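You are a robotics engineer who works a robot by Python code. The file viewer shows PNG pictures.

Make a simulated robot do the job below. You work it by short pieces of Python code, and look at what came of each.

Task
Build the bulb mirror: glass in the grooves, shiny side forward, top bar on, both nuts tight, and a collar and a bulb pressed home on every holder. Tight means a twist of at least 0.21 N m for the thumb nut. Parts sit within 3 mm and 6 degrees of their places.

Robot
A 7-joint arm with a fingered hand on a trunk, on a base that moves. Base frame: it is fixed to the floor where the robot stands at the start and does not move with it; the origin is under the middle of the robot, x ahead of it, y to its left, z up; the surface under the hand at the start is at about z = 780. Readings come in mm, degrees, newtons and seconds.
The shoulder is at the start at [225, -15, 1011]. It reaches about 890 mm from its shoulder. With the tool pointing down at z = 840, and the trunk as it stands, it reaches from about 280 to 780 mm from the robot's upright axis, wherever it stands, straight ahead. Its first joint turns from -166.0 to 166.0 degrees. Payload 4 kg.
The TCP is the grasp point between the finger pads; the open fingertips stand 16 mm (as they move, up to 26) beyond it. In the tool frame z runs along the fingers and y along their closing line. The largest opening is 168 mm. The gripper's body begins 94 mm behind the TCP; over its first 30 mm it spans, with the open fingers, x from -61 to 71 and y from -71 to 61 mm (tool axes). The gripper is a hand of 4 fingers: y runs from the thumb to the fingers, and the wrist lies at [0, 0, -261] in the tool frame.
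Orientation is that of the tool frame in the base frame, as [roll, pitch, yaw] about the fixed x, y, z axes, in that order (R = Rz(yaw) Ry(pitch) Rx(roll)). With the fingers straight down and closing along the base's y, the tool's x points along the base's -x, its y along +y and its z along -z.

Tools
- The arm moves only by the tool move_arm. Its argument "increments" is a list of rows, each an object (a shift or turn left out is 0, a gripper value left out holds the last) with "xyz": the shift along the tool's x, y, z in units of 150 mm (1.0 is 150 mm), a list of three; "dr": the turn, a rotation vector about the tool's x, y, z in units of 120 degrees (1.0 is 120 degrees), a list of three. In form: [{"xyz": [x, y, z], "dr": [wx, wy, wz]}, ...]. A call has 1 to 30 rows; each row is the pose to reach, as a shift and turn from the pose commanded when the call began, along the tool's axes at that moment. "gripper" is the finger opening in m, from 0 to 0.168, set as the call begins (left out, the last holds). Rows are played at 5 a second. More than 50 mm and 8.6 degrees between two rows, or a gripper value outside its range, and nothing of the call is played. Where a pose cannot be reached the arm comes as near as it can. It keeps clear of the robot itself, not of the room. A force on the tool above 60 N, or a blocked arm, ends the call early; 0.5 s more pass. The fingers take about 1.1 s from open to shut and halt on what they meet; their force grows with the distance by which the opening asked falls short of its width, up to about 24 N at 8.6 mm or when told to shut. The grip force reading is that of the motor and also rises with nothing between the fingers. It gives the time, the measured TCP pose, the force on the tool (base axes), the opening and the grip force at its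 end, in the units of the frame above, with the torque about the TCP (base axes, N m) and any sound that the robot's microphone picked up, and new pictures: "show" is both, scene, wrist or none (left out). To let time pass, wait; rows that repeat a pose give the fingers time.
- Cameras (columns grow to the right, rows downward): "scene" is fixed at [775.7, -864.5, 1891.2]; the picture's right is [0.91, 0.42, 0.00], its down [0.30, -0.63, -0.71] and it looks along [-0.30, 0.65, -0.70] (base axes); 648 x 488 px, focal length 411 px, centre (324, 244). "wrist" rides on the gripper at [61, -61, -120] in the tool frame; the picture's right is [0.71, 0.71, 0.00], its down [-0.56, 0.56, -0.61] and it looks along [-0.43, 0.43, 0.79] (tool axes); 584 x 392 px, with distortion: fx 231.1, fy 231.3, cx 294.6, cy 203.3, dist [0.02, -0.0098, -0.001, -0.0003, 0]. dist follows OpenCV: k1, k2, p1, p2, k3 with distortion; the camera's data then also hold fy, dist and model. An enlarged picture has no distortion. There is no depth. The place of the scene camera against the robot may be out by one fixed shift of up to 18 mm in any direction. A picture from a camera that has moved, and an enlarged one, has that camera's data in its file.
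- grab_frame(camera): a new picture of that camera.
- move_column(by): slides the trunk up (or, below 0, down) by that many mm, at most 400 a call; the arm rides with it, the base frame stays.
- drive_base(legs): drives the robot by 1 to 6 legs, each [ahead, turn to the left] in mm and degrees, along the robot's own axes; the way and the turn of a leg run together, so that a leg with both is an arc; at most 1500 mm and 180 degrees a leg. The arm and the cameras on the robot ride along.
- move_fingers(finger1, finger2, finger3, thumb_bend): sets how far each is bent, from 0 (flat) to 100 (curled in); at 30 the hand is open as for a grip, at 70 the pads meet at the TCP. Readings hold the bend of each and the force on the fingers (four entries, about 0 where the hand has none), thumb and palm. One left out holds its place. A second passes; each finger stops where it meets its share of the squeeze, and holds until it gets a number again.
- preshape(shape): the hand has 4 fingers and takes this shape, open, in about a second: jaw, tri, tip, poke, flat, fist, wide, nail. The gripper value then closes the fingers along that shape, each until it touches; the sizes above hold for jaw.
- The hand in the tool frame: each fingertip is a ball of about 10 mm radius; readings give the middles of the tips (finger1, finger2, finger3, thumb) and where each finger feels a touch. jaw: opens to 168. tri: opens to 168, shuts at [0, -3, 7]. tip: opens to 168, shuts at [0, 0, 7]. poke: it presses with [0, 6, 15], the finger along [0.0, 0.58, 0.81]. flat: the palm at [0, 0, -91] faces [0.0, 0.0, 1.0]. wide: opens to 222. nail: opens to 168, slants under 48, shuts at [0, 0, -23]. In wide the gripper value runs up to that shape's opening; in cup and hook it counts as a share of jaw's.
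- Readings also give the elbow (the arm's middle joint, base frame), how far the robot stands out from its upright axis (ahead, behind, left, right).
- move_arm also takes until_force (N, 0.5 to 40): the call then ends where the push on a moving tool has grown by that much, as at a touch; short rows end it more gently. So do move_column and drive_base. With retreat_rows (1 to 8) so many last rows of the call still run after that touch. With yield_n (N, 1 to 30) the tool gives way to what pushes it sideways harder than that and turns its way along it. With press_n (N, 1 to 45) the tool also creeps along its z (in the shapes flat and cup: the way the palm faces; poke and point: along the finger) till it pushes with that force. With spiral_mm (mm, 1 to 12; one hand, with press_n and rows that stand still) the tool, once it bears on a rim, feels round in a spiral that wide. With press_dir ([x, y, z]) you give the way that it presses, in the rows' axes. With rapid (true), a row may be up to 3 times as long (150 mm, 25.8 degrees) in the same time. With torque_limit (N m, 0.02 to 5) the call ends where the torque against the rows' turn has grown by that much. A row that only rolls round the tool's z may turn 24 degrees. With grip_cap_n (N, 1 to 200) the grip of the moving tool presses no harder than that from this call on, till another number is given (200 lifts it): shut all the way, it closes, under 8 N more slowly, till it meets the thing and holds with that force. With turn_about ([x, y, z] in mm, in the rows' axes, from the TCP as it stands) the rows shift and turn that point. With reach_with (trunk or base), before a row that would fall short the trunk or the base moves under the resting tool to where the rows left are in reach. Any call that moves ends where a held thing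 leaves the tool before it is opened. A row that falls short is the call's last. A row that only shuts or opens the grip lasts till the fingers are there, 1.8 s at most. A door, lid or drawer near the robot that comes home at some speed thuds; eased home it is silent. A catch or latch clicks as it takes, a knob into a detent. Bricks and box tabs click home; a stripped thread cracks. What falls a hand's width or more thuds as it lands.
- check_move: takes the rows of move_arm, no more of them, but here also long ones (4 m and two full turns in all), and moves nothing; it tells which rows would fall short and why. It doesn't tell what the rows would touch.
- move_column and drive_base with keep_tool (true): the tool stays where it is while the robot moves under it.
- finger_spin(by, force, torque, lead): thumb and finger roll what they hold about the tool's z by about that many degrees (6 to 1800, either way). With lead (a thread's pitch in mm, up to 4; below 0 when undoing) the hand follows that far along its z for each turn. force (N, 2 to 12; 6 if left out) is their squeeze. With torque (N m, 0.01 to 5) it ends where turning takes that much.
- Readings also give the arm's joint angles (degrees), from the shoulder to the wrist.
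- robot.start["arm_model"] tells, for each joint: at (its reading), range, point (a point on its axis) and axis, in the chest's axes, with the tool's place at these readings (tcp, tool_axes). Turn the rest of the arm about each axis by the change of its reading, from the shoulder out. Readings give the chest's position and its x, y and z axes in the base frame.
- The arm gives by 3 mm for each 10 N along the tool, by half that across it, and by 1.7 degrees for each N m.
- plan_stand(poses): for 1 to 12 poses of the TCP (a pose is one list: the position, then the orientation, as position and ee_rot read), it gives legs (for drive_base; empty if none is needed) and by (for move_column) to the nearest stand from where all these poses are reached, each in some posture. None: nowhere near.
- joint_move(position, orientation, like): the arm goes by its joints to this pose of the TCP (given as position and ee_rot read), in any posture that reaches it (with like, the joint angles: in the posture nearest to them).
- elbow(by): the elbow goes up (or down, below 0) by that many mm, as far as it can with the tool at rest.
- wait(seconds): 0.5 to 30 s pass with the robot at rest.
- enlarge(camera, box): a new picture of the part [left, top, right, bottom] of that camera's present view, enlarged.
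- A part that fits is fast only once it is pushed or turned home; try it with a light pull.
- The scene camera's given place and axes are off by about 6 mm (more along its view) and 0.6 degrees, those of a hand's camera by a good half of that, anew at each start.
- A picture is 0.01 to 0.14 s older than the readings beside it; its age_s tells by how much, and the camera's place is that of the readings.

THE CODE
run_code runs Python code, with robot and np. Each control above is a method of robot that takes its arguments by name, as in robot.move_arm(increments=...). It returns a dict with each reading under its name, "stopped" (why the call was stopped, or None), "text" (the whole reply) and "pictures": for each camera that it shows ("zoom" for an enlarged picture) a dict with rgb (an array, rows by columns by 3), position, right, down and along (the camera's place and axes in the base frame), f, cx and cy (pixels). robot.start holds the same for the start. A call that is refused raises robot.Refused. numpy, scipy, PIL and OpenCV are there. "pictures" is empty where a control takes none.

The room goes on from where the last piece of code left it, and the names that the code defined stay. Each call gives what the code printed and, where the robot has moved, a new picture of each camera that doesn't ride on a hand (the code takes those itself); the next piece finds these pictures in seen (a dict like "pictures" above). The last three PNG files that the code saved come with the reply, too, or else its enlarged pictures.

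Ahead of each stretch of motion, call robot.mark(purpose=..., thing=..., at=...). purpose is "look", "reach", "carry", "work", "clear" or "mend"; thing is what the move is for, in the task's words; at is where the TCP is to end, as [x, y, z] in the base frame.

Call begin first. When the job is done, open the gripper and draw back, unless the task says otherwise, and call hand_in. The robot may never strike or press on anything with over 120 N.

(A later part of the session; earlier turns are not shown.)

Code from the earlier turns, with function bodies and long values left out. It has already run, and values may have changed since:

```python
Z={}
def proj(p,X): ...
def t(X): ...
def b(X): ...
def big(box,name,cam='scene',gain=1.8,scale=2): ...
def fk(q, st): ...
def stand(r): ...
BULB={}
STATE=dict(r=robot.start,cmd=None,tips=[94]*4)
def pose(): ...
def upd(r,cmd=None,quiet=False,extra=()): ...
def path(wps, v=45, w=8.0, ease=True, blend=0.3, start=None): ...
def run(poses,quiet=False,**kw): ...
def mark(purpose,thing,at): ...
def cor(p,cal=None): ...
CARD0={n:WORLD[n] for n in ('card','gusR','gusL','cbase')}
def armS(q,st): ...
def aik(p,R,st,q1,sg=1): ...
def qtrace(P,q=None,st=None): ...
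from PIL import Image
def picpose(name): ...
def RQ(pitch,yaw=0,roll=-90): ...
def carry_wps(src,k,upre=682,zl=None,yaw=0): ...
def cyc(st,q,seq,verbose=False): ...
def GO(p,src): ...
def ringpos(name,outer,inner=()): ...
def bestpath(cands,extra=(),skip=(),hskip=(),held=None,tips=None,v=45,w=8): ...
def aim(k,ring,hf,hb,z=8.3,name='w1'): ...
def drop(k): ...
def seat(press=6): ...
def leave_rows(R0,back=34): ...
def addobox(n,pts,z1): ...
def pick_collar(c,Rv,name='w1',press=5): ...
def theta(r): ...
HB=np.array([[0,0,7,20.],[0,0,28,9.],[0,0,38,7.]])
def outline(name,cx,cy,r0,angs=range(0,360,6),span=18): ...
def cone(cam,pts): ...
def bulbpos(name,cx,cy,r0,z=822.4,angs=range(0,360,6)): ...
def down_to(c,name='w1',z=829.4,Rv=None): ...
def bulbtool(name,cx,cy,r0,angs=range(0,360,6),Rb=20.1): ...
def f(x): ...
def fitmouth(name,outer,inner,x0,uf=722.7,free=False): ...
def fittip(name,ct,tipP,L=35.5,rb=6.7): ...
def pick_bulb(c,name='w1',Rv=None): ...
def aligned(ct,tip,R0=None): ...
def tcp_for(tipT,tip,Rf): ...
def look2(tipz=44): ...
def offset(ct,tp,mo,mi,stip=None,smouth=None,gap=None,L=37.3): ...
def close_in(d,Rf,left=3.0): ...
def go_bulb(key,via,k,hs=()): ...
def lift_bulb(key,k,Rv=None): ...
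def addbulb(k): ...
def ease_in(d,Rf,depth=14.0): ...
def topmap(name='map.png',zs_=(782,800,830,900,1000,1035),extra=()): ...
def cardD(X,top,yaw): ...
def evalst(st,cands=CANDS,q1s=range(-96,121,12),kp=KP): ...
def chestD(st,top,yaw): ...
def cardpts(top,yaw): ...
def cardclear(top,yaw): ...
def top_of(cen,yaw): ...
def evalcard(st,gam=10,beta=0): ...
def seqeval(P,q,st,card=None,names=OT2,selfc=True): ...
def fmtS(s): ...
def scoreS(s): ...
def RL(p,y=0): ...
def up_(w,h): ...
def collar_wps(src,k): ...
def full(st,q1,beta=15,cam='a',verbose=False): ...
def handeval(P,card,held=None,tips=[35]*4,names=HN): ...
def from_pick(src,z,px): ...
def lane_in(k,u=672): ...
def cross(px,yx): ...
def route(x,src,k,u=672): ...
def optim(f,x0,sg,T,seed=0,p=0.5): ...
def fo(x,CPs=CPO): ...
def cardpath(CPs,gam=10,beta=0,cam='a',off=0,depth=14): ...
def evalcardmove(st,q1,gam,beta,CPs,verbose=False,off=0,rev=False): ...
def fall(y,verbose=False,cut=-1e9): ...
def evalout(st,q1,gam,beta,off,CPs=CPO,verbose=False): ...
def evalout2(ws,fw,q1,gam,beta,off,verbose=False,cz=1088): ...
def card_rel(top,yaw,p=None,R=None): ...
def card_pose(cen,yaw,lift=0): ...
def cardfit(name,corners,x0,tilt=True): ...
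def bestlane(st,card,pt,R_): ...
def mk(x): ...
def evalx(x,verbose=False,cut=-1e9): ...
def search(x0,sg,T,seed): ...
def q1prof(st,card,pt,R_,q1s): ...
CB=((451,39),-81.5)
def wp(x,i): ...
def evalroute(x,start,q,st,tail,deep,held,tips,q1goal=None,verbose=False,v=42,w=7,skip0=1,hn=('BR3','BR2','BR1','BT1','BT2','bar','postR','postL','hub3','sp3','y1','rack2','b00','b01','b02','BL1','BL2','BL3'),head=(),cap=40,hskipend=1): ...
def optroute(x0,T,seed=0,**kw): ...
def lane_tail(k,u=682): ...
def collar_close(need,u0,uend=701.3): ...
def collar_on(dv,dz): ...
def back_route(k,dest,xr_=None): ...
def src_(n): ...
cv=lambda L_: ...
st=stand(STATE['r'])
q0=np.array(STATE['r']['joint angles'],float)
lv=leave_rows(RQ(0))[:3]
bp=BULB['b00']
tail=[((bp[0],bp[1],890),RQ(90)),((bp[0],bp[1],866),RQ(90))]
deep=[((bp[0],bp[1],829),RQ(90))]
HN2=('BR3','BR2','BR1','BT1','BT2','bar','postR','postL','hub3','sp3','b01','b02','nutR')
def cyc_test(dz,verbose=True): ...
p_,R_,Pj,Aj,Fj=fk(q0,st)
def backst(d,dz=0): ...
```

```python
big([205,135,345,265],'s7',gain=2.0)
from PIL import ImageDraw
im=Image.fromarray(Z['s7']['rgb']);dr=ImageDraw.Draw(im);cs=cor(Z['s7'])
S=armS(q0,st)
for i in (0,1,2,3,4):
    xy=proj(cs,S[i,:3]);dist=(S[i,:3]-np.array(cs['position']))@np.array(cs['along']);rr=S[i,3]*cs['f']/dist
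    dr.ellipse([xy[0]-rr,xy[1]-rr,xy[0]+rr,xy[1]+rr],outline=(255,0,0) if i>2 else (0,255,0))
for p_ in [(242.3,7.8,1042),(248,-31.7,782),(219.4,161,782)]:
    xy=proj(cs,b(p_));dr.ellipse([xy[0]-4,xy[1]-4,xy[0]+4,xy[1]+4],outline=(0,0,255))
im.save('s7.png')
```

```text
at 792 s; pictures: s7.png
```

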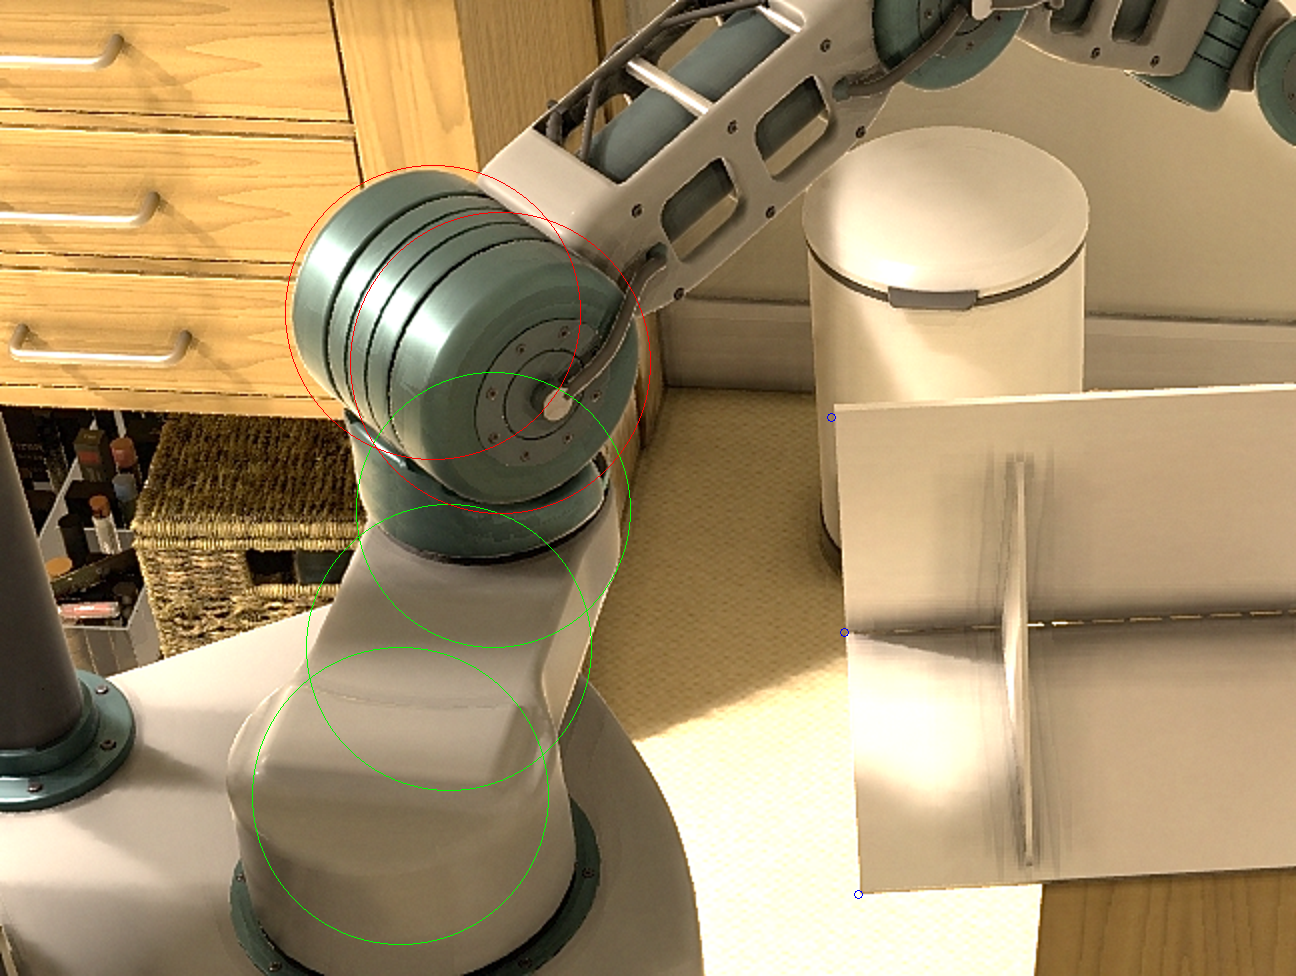

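```python
DZ=22
kw,x0=cyc_test(DZ)
s_=kw['st']
W_=[wp(x0,i) for i in range(4)]+tail
P=path(W_,start=kw['start'],v=42,w=7);qb=qtrace(P+[(b(np.array(deep[0][0])),deep[0][1]),(b(np.array([bp[0],bp[1],867])),RQ(90))],kw['q'],s_)[0][-1];print(qb)
def l_tail(k,hv,hz):
    if k=='L3': return [((625,hv-8,hz+22),RL(1)),((648,hv,hz+1),RL(0)),((670,hv,hz),RL(0))]
    return [((622,hv-1,hz+42),RL(2)),((648,hv,hz+2),RL(0)),((670,hv,hz),RL(0))]
HN3=('BR3','BR2','BR1','BT1','BT2','bar','postR','hub3','sp3','BL1','BL2','kL2','kL3')
kw2=dict(start=(b(np.array([bp[0],bp[1],867])),RQ(90)),q=qb,st=s_,tail=l_tail('L1',303.5,879.5),deep=[((692,303.5,879.5),RL(0))],held=HB,tips=[28]*4,head=[((bp[0]-6,bp[1],900),RQ(89))],hn=HN3,q1goal=None,hskipend=2)
x1=np.array([[650,-90,990,62,0],[600,-22,1112,32,0],[596,100,1138,16,0],[606,266,1058,4,0]],float).ravel()
print(evalroute(x1,verbose=True,**kw2))
```

```text
rows 19 e 0.0002 arm-card 17 15 oth 73 m 22 hand [(28, 'BT2', 0), (35, 'card', 4)] self 170
[[620, 235, 1095, 4, 0], [610, 100, 1134, 14, 0], [635, -70, 1106, 32, 0], [715, -120, 975, 72, 0]]
[[-68, 53, 50, 86, 57, -28, -98], [-70, 67, 24, 112, 40, -28, -107], [-58, 80, 4, 124, 10, -18, -128], [-42, 88, 2, 120, -11, 2, -142], [-30, 76, 16, 102, -9, 26, -142], [-15, 57, 36, 78, -4, 50, -141], [-2, 39, 57, 59, 0, 64, -139]] [-2, 39, 61, 59, 0, 60, -139]
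[  -2.3    38.66   56.74   58.94    0.     64.31 -138.63]
rows 22 e 0.0002 arm-card 17 1 oth 43 m 17 hand [(39, 'BT1', 12), (40, 'BT2', 14)] self 148
[[650, -90, 990, 62, 0], [600, -22, 1112, 32, 0], [596, 100, 1138, 16, 0], [606, 266, 1058, 4, 0]]
[[-6, 43, 50, 64, 0, 64, -139], [-26, 70, 25, 96, -5, 37, -142], [-41, 84, 7, 115, -7, 15, -141], [-55, 85, -2, 126, 2, -6, -133], [-68, 69, 14, 120, 33, -23, -112], [-72, 57, 42, 100, 55, -28, -94], [-68, 48, 68, 78, 65, -29, -86], [-52, 33, 94, 48, 65, -29, -89]] [-48, 29, 96, 44, 63, -28, -92]
10.212535418645865
at 792 s; pictures: none, as the robot has not moved
```

```python
P0=lv+path([((655,302,1041),RL(0))],start=lv[-1],v=32)
print(handeval(P0,CB,None,[36]*4,names=['BT2','bar','BT1']))
mark('clear','collar',(655,302,1041))
r=run(P0,gripper=0.052);STATE['tips']=[36]*4
if not r['stopped']:
    mark('reach','bulb',(bp[0],bp[1],829))
    r=upd(robot.move_column(by=DZ))
    st=stand(STATE['r']);q0=np.array(r['joint angles'],float)
    P=path([wp(x0,i) for i in range(4)]+tail,v=42,w=7)
    s=seqeval(P,q0,st,CB);print(fmtS(s)); h_=handeval(P,CB,None,[36]*4);print(h_[:3])
    if s['e']<0.002 and s['card']>14 and h_[0][0]>12:
        r=run(P+[P[-1]])
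        big([220,90,380,250],'w1',cam='wrist');print(t(picpose('w1')[0]))
        xy=proj(cor(Z['w1']),b(bp));c=bulbpos('w1',xy[0],xy[1],125);print(c)
```

```text
[(9, 'bar', 0), (11, 'BT2', 0), (93, 'BT1', 0), (107, 'card', 0)]
t=793.6 stop: None | tcp [ 657.4   301.11 1042.2 ] z [1.0, 0.001, -0.002] y [-0.002, 0.712, -0.702] | F [ 0.39 -0.91  0.6 ] T [0.02, 0.0, 0.01] | w 53.0 gf 0.1 [0.1, 0.0, 0.0, 0.1, 0.0, 0.0] | q [-63, 46, 59, 75, 59, -26, -98] cz 1083.7
    joints allow a turn about the tool's z of : [300.0, -80.0]
    stops so far : 1
t=794.4 stop: None | tcp [ 657.25  301.28 1062.7 ] z [1.0, 0.001, -0.002] y [-0.002, 0.712, -0.702] | F [-0.99  0.5  -0.2 ] T [-0.01, -0.02, -0.01] | w 53.0 gf 0.0 [0.1, 0.0, 0.0, 0.1, 0.1, 0.0] | q [-64, 46, 59, 75, 59, -26, -99] cz 1103.4
    stops so far : 1
e0.000 m22(J4) j6 24 j1 -71 oth 74 card 16@16 self 173 step 10 q [-3, 39, 56, 59, 0, 64, -139]
[(22, 'b00', 20), (27, 'b01', 20), (28, 'BT2', 0)]
t=799.2 stop: None | tcp [ 724.82 -102.37  865.2 ] z [-0.001, -0.006, -1.0] y [-0.707, 0.707, -0.003] | F [-0.08  0.35 -0.6 ] T [-0.02, -0.02, -0.01] | w 53.0 gf 0.1 [0.0, 0.0, 0.0, 0.0, 0.0, 0.1] | q [-3, 39, 57, 59, 1, 64, -139] cz 1104.9
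    joints allow a turn about the tool's z of : [310.0, -30.0]
    stops so far : 1
[ 723.43 -103.53  865.46]
by size [ 724.38 -104.44  822.13] by height [ 724.39 -104.58  822.4 ] inliers 56 60 R 19.97
[ 724.39 -104.58  822.4 ]
at 799 s; pictures: scene, w1.png
```

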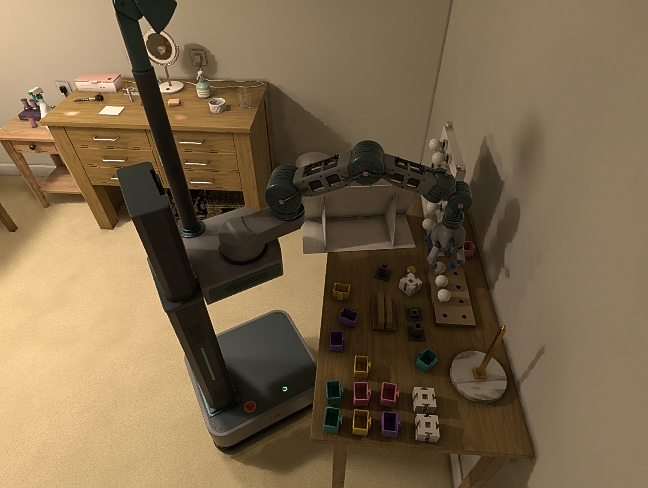

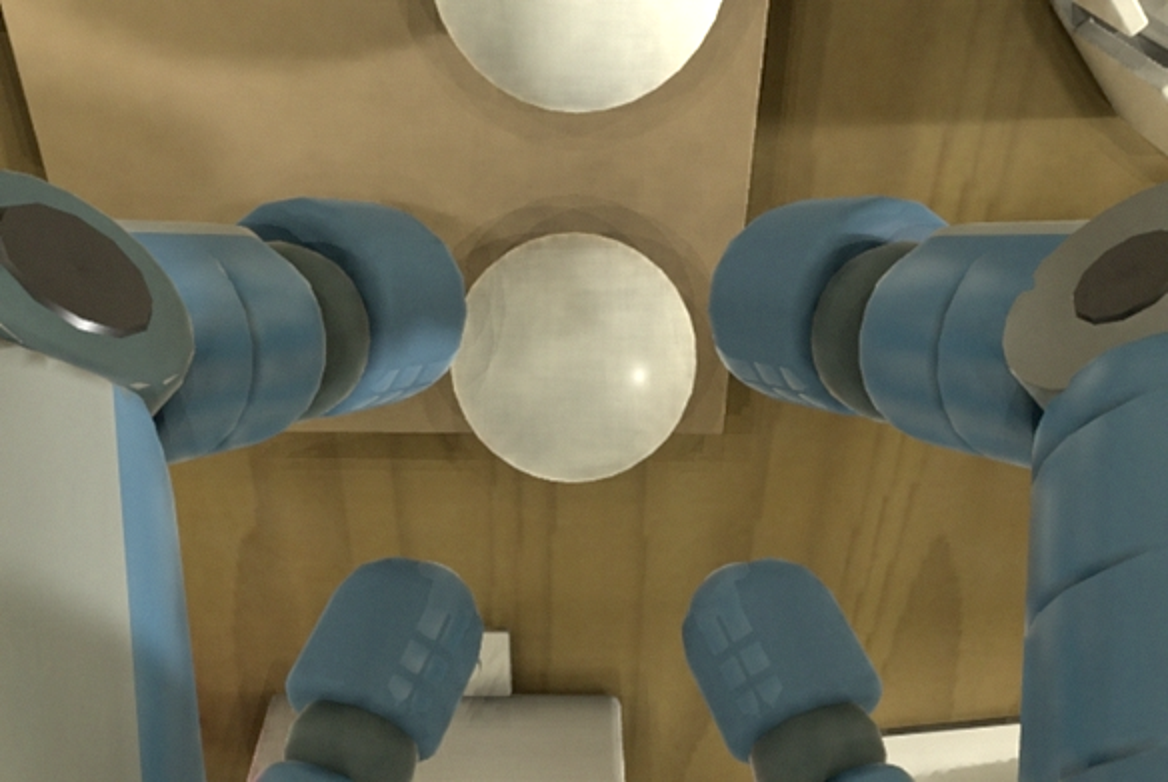

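```python
r,ok,c0=pick_bulb(c+[0.3,-0.6,0]);print(ok,c0)
if ok:
    ct=lift_bulb('b00','L1');print(ct)
    big([205,135,345,265],'s8',gain=2.0)
```

```text
bulb in tool [-1.06  1.17  9.05] inliers 60 60
t=801.6 stop: None | tcp [ 726.   -105.09  831.5 ] z [0.001, 0.004, -1.0] y [-0.708, 0.706, 0.002] | F [0.04 0.09 0.4 ] T [0.01, -0.01, -0.01] | w 35.6 gf 6.7 [5.5, 5.3, 5.5, 0.0, 5.3, 0.1] | q [-2, 39, 60, 59, 0, 60, -139] cz 1104.8
    mean force : [0.14, 0.22, 0.23]
    touch : [[19.4, 0.7, 6.5], [0.1, 20.6, 7.4], [-20.2, -0.2, 7.5], [-0.5, -19.8, 5.9]]
    joints allow a turn about the tool's z of : [310.0, -30.0]
    stops so far : 1
    fingertips [[27.0, 0.6, 6.7], [0.4, 28.5, 6.7], [-28.2, 0.0, 7.1], [0.3, -27.7, 5.3]]
True [-1.06  1.17  9.05]
t=802.8 stop: None | tcp [ 725.8  -106.41  869.7 ] z [0.002, 0.002, -1.0] y [-0.707, 0.707, 0.0] | F [0.58 0.1  0.9 ] T [-0.01, 0.0, 0.02] | w 35.3 gf 7.3 [6.1, 6.2, 6.2, 0.0, 6.5, 0.0] | q [-2, 38, 56, 60, 0, 64, -139] cz 1104.8
    touch : [[20.3, 0.1, 7.1], [-0.2, 21.0, 6.6], [-20.4, -0.7, 6.8], [-0.3, -19.7, 6.5]]
    joints allow a turn about the tool's z of : [310.0, -30.0]
    stops so far : 1
bulb in tool [-0.31  1.37  8.77] inliers 48 60
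[-0.31  1.37  8.77]
at 803 s; pictures: scene, w2.png, w3.png, s8.png
```

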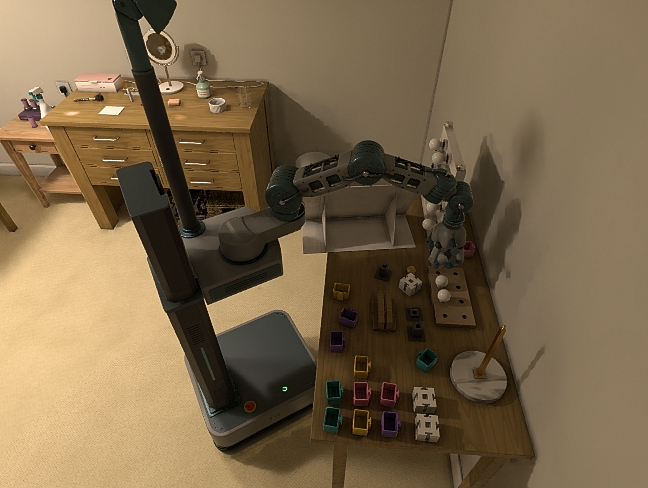

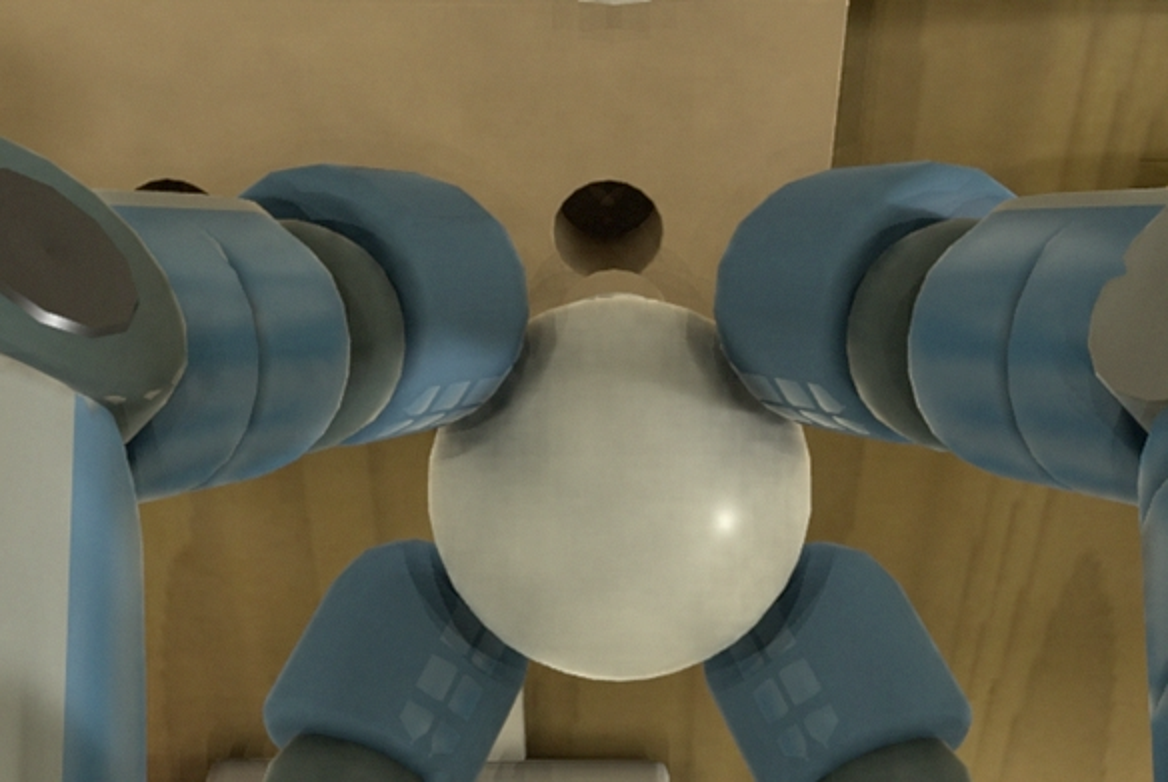

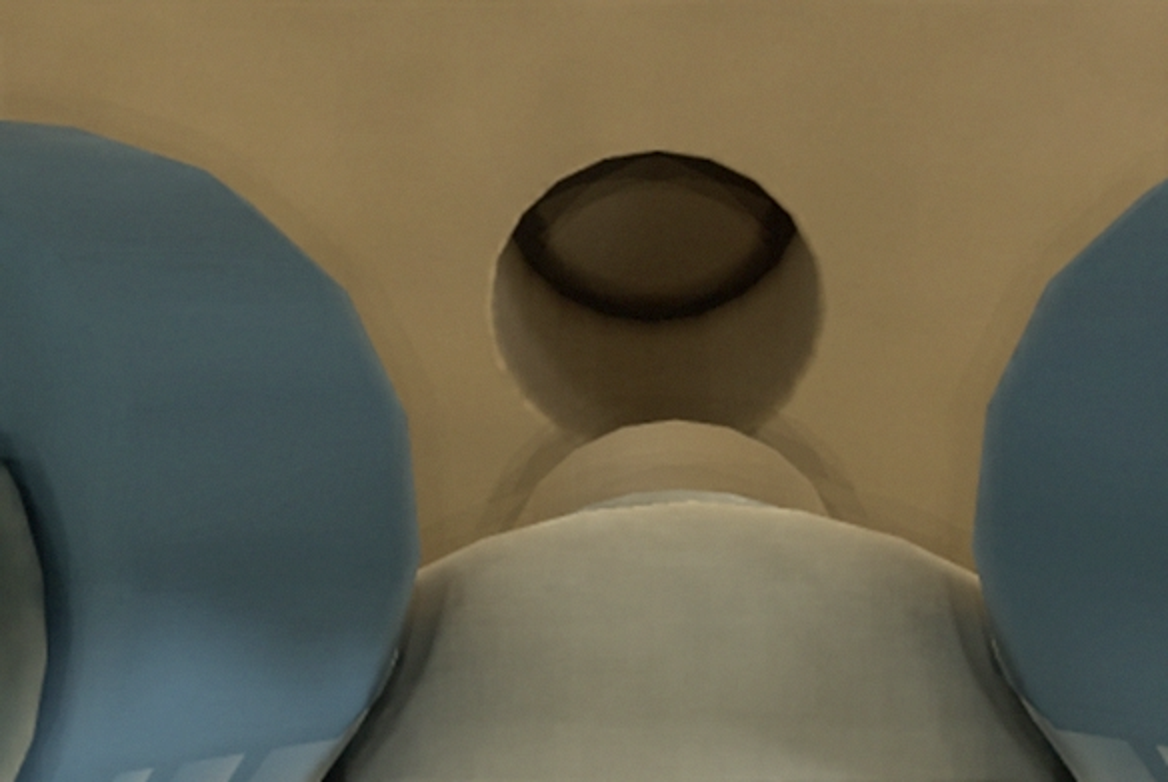

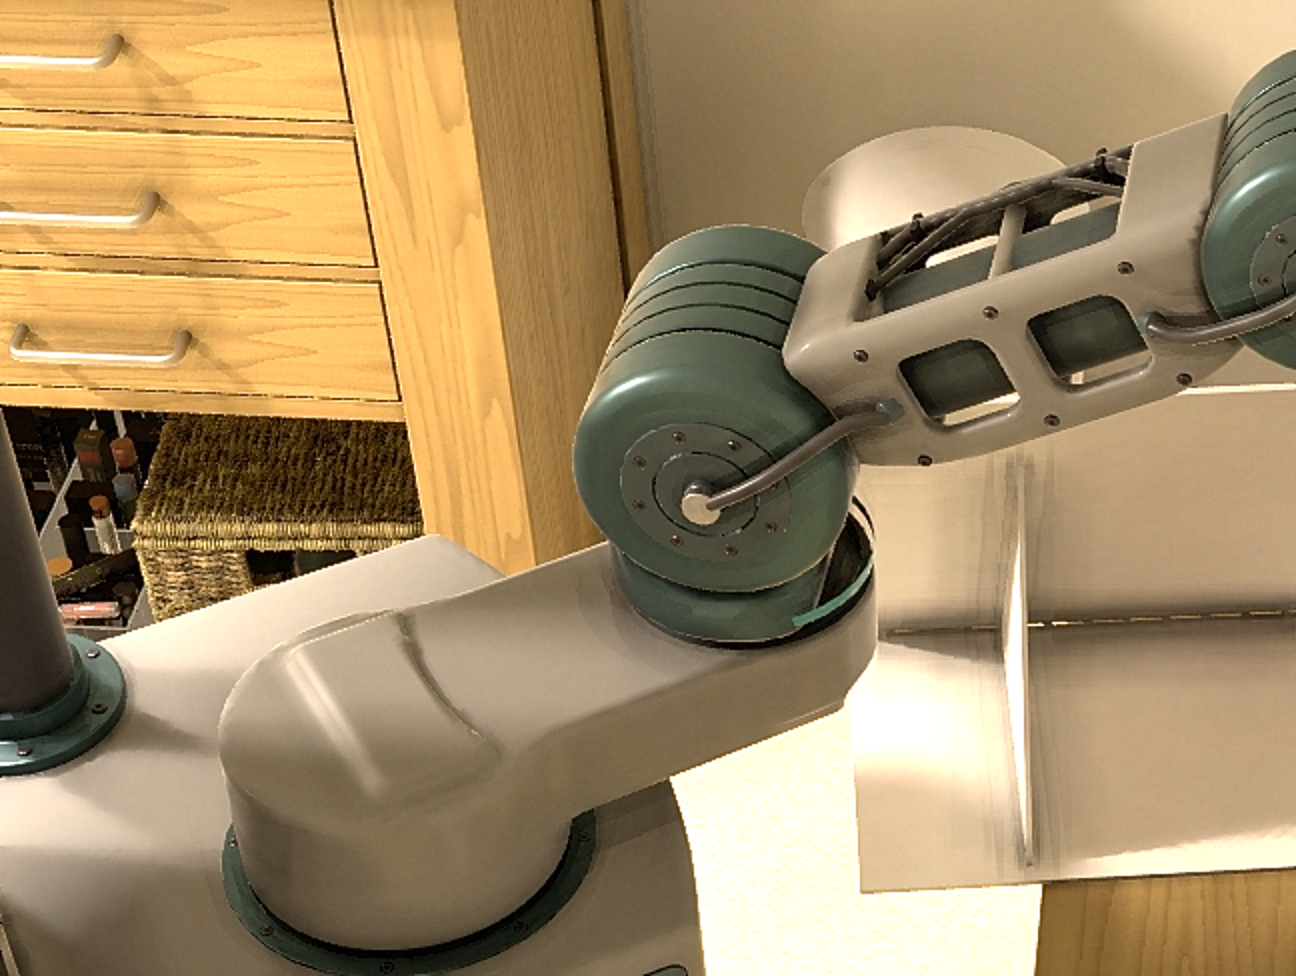

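```python
tp=[(675,419),(622,428),(575,451),(537,489),(730,429),(776,453),(815,490)]
tip,an,res=fittip('w3',ct,tp,L=37.3,rb=6.8);print(tip,an,res)
Rf=aligned(ct,tip);hv,hz=303.3,879.8
pre=tcp_for((723.5-9,hv,hz),tip,Rf);print(pre)
st=stand(STATE['r']);q0=np.array(STATE['r']['joint angles'],float)
def bulb_route(x1,pre,Rf,k):
    p0=t(pose()[0]);n=len(x1)//5
    if k=='L3': tl=[((622,pre[1]-10,pre[2]+22),RL(1)),((646,pre[1],pre[2]+1),Rf),(pre,Rf)]
    else: tl=[((620,pre[1]-1,pre[2]+42),RL(2)),((646,pre[1],pre[2]+2),Rf),(pre,Rf)]
    P=path([((p0[0]-6,p0[1],900),RQ(89))]+[wp(x1,i) for i in range(n)]+tl,v=42,w=7)
    s=seqeval(P+[(P[-1][0]+b([22,0,0]),Rf)],q0,st,CB);print(len(P),fmtS(s))
    Q=s['Q'];print('card by row',[int((cardD(t(S[:,:3]),*CB)-S[:,3]).min()) for S in (armS(q_,st) for q_ in Q)])
    h_=handeval(P[1:-3],CB,HB,[28]*4,names=['BR3','BR2','BR1','BT1','BT2','bar','postR','postL','hub3','sp3','BL1','BL2','kL2','kL3','hL2','hL3','b01','b02','table','fbase']);print(h_[:3])
    h2=handeval(P[-3:]+[(P[-1][0]+b([22,0,0]),Rf)],CB,None,[28]*4,names=['BT2','BL1','BL2','table','fbase']);print(h2[:3])
    return P,(s['e']<0.002 and s['card']>14 and h_[0][0]>15 and h2[0][0]>8)
P,ok=bulb_route(x1,pre,Rf,'L1')
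if ok and np.abs(an).max()<6:
    r=run(P+[P[-1]]);look2()
```

```text
[-0.25  1.28 46.07] [ 0.1 -0.1] [-1.3 -0.3 -0.   0.6  0.4  1.4 -0.6]
[668.43 302.09 880.56]
24 e0.000 m16(J5) j6 24 j1 -70 oth 44 card 16@2 self 155 step 11 q [-49, 30, 95, 46, 63, -29, -91]
card by row [23, 19, 16, 20, 27, 36, 46, 57, 68, 80, 94, 108, 119, 119, 126, 133, 133, 130, 127, 116, 103, 84, 70, 63, 52]
[(38, 'BT1', 12), (39, 'BT2', 14), (42, 'card', 12)]
[(27, 'card', 3), (33, 'fbase', 3), (43, 'table', 2)]
t=808.3 stop: None | tcp [669.99 301.96 878.4 ] z [1.0, 0.001, -0.006] y [-0.005, 0.705, -0.71] | F [ 0.59 -0.13 -0.6 ] T [0.02, 0.01, -0.01] | w 35.3 gf 7.3 [6.0, 6.0, 6.0, 0.1, 6.4, 0.1] | q [-52, 32, 95, 48, 65, -29, -89] cz 1109.1
    touch : [[20.4, 0.2, 7.1], [0.8, 19.5, 7.1], [-20.1, -0.1, 7.0], [-0.1, -20.1, 7.0]]
    joints allow a turn about the tool's z of : [280.0, -90.0]
    stops so far : 1
tcp [670.   301.5  878.45]
at 808 s; pictures: scene, w3.png, s1.png
```

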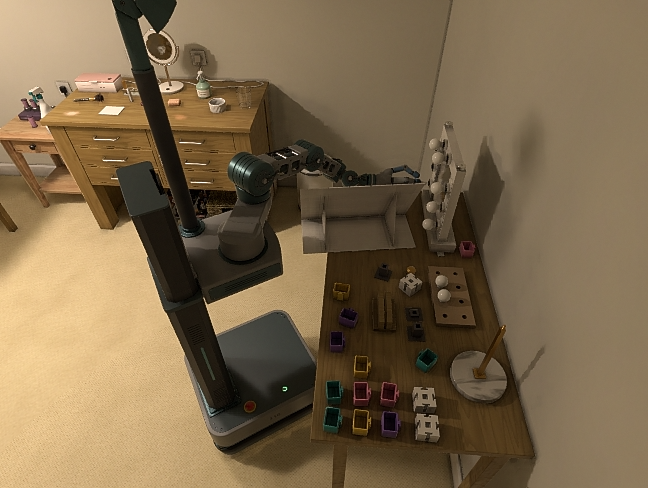

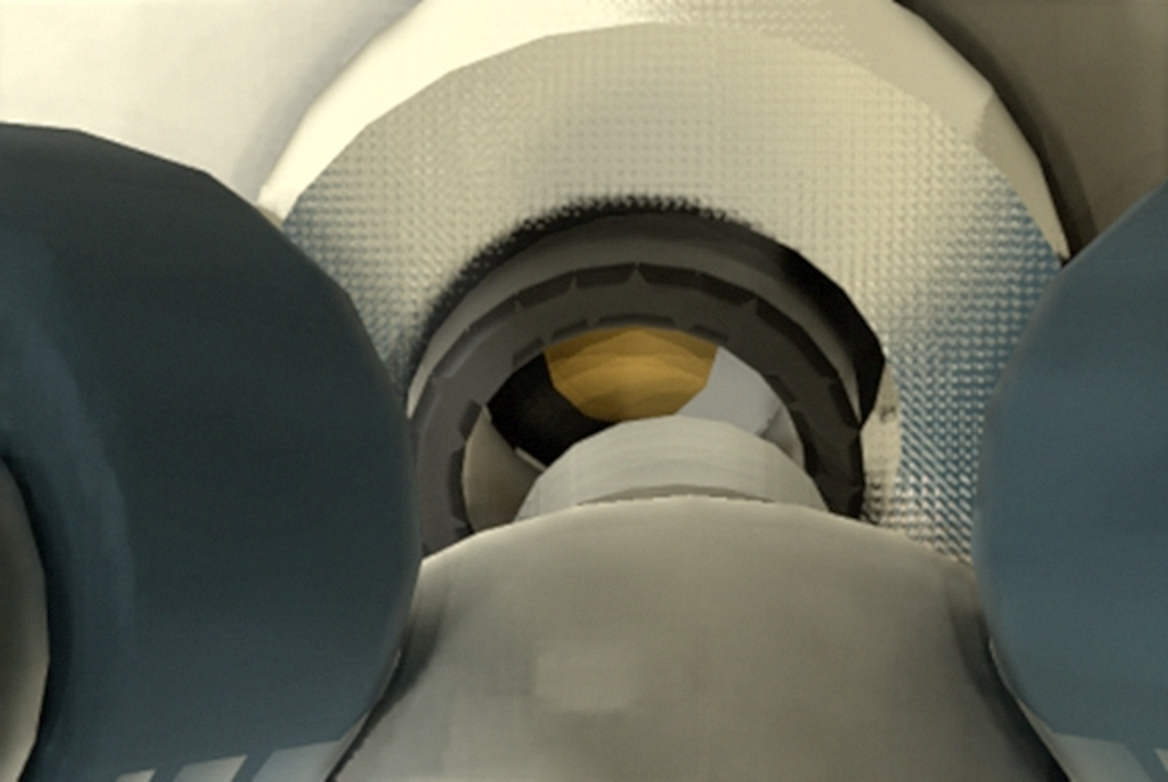

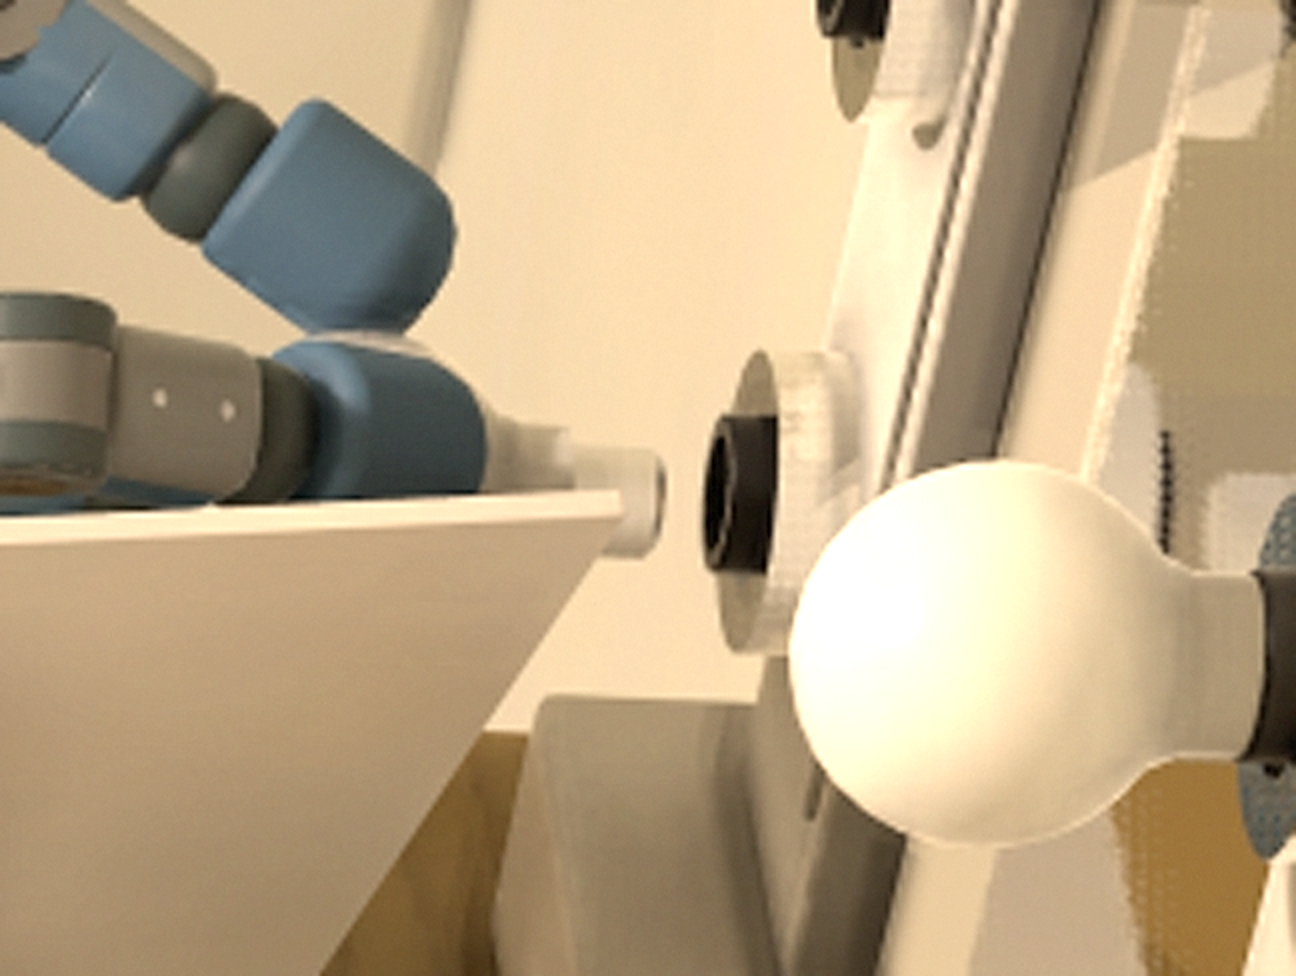

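```python
tp=[(675,415),(620,423),(570,450),(530,491),(730,424),(775,446),(815,488)]
mo=[(638,263),(575,270),(515,294),(465,331),(428,378),(700,270),(757,295),(803,332),(838,378),(860,430),(863,500)]
mi=[(638,328),(590,331),(545,350),(490,398),(466,450),(465,500),(690,334),(735,355),(775,392),(802,440)]
d=offset(ct,tp,mo,mi,(653,504),(720,493))
if 4<d[0]<12 and np.abs(d[1:]).max()<4:
    r=close_in(d,Rf);look2()
```

```text
tilt [ 0.3 -0.5] tip [716.07 302.38 877.6 ] d [8.13 0.48 1.57] mouth [724.2  302.86 879.17] res [-0.04 -0.04 -0.03 -0.03 -0.04 -0.06 -0.04 -0.02 -0.02 -0.05 -0.06  0.07  0.04  0.04  0.01 -0.02 -0.03  0.03  0.02 -0.   -0.06  0.01  0.08]
t=809.3 stop: None | tcp [674.11 302.06 880.3 ] z [1.0, -0.004, 0.004] y [0.005, 0.711, -0.703] | F [ 0.15 -0.7  -1.1 ] T [0.03, 0.01, 0.01] | w 35.4 gf 6.9 [6.6, 6.1, 6.3, 0.1, 6.0, 0.0] | q [-52, 32, 95, 47, 65, -29, -89] cz 1109.1
    touch : [[20.2, 0.2, 7.1], [-0.2, 20.6, 6.8], [-19.4, 0.0, 7.0], [-0.9, -19.8, 7.2]]
    joints allow a turn about the tool's z of : [280.0, -90.0]
    stops so far : 1
tcp [674.68 302.   881.14]
at 809 s; pictures: scene, w3.png, s1.png
```

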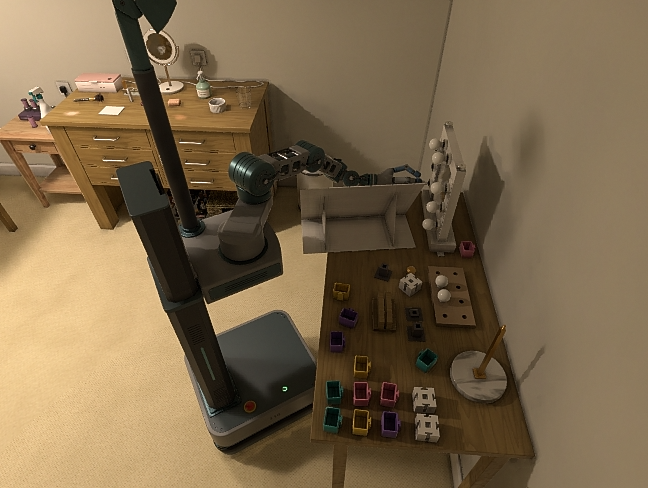

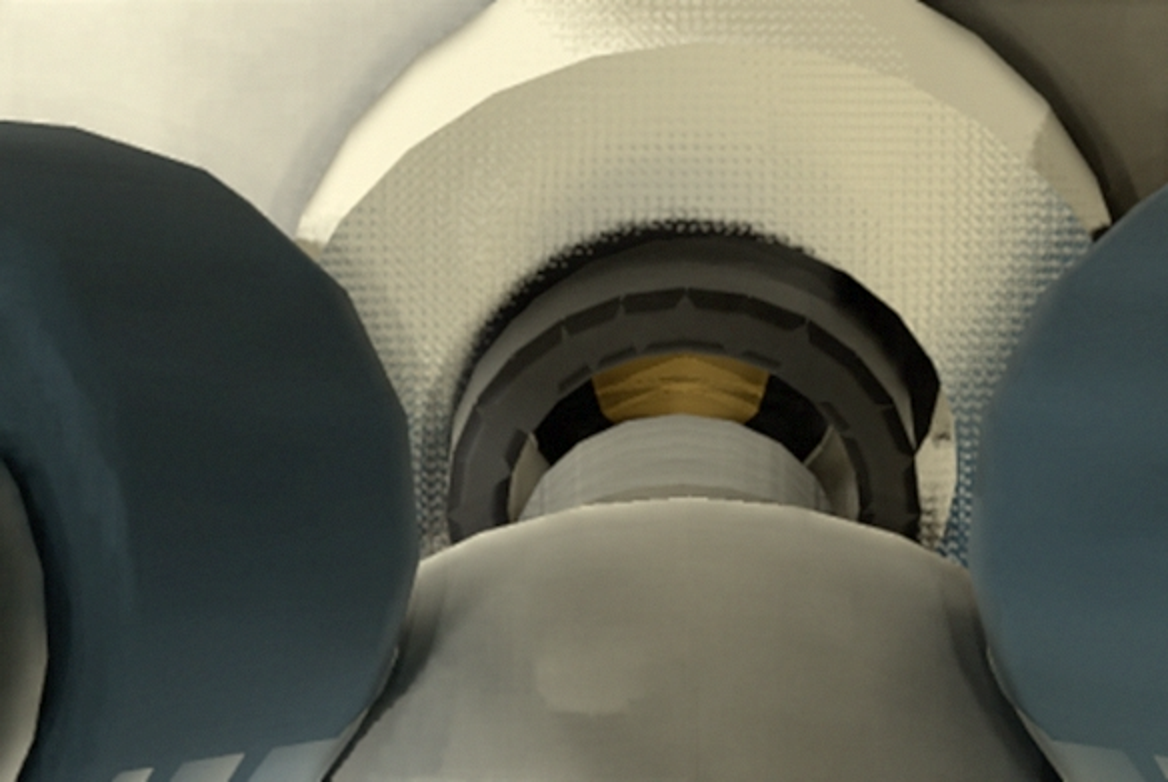

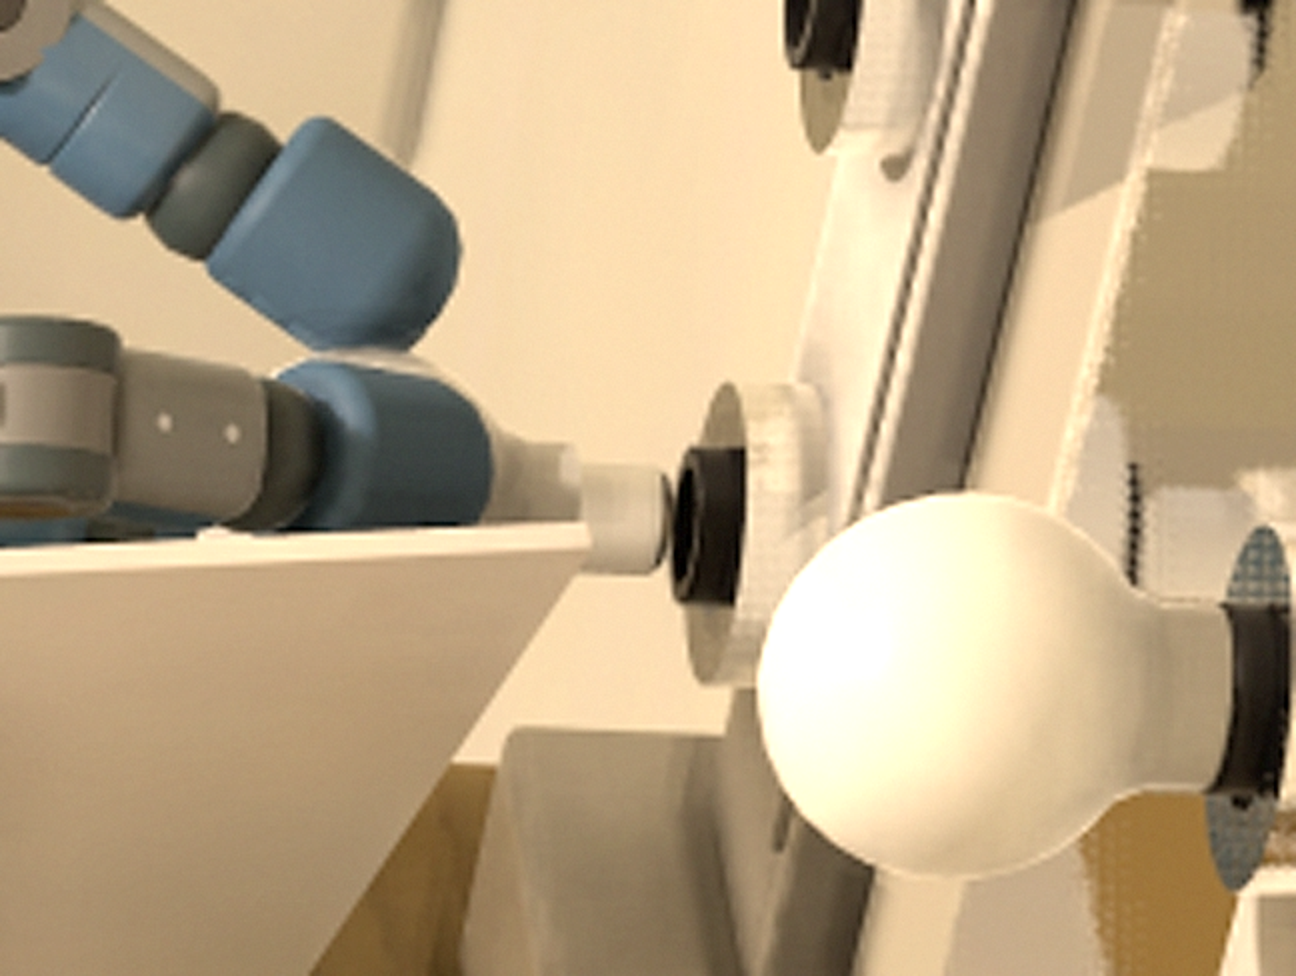

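```python
tp=[(677,414),(622,423),(572,450),(532,491),(732,423),(778,446),(818,488)]
mo=[(687,287),(623,294),(563,320),(510,358),(473,407),(451,465),(749,294),(808,320),(857,358),(892,405),(915,458)]
mi=[(687,353),(637,357),(592,376),(537,425),(511,480),(740,358),(788,381),(828,420),(855,470)]
d=offset(ct,tp,mo,mi,(658,520),(688,525))
def press_home(r):
    hd=r.get('heard');print('heard',hd,t(pose()[0]))
    if not hd and t(pose()[0])[0]>686:
        r=upd(robot.move_arm(increments=[dict(xyz=[0,0,0])]*3,press_n=8));print('heard',r.get('heard'))
    return r
if 1<d[0]<6 and np.abs(d[1:]).max()<2:
    r=ease_in(d,Rf);r=press_home(r);look2(30)
```

```text
tilt [ 0.5 -0.4] tip [720.75 302.91 880.5 ] d [ 3.74 -0.44 -0.34] mouth [724.49 302.47 880.16] res [-0.04 -0.05 -0.02 -0.03 -0.03 -0.04 -0.05 -0.02 -0.02 -0.01 -0.05  0.07  0.04  0.05  0.02 -0.03  0.02  0.02  0.01 -0.06  0.    0.03]
t=811.8 stop: stopped in row 9: the force on the tool changed by as much as was asked; the commanded pose now lies on the row's line, as far along as the tool got | tcp [689.7  303.44 880.4 ] z [1.0, 0.009, 0.001] y [-0.006, 0.705, -0.71] | F [-1.39 -0.53 -5.  ] T [0.01, 0.03, -0.05] | w 35.9 gf 7.5 [7.2, 6.8, 6.2, 0.0, 6.0, 0.1] | q [-49, 30, 96, 45, 63, -29, -91] cz 1109.1
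    touch : [[20.2, 0.2, 6.7], [-0.2, 20.4, 7.2], [-19.7, 0.3, 7.0], [0.4, -19.1, 6.5]]
    joints allow a turn about the tool's z of : [280.0, -90.0]
    heard : snap
    stops so far : 1
    stopped in row 9 : the force on the tool changed by as much as was asked; the commanded pose now lies on the row's line, as far along as the tool got
heard snap [689.7  303.44 880.4 ]
tcp [687.69 302.64 880.34]
at 812 s; pictures: scene, w3.png, s1.png
```

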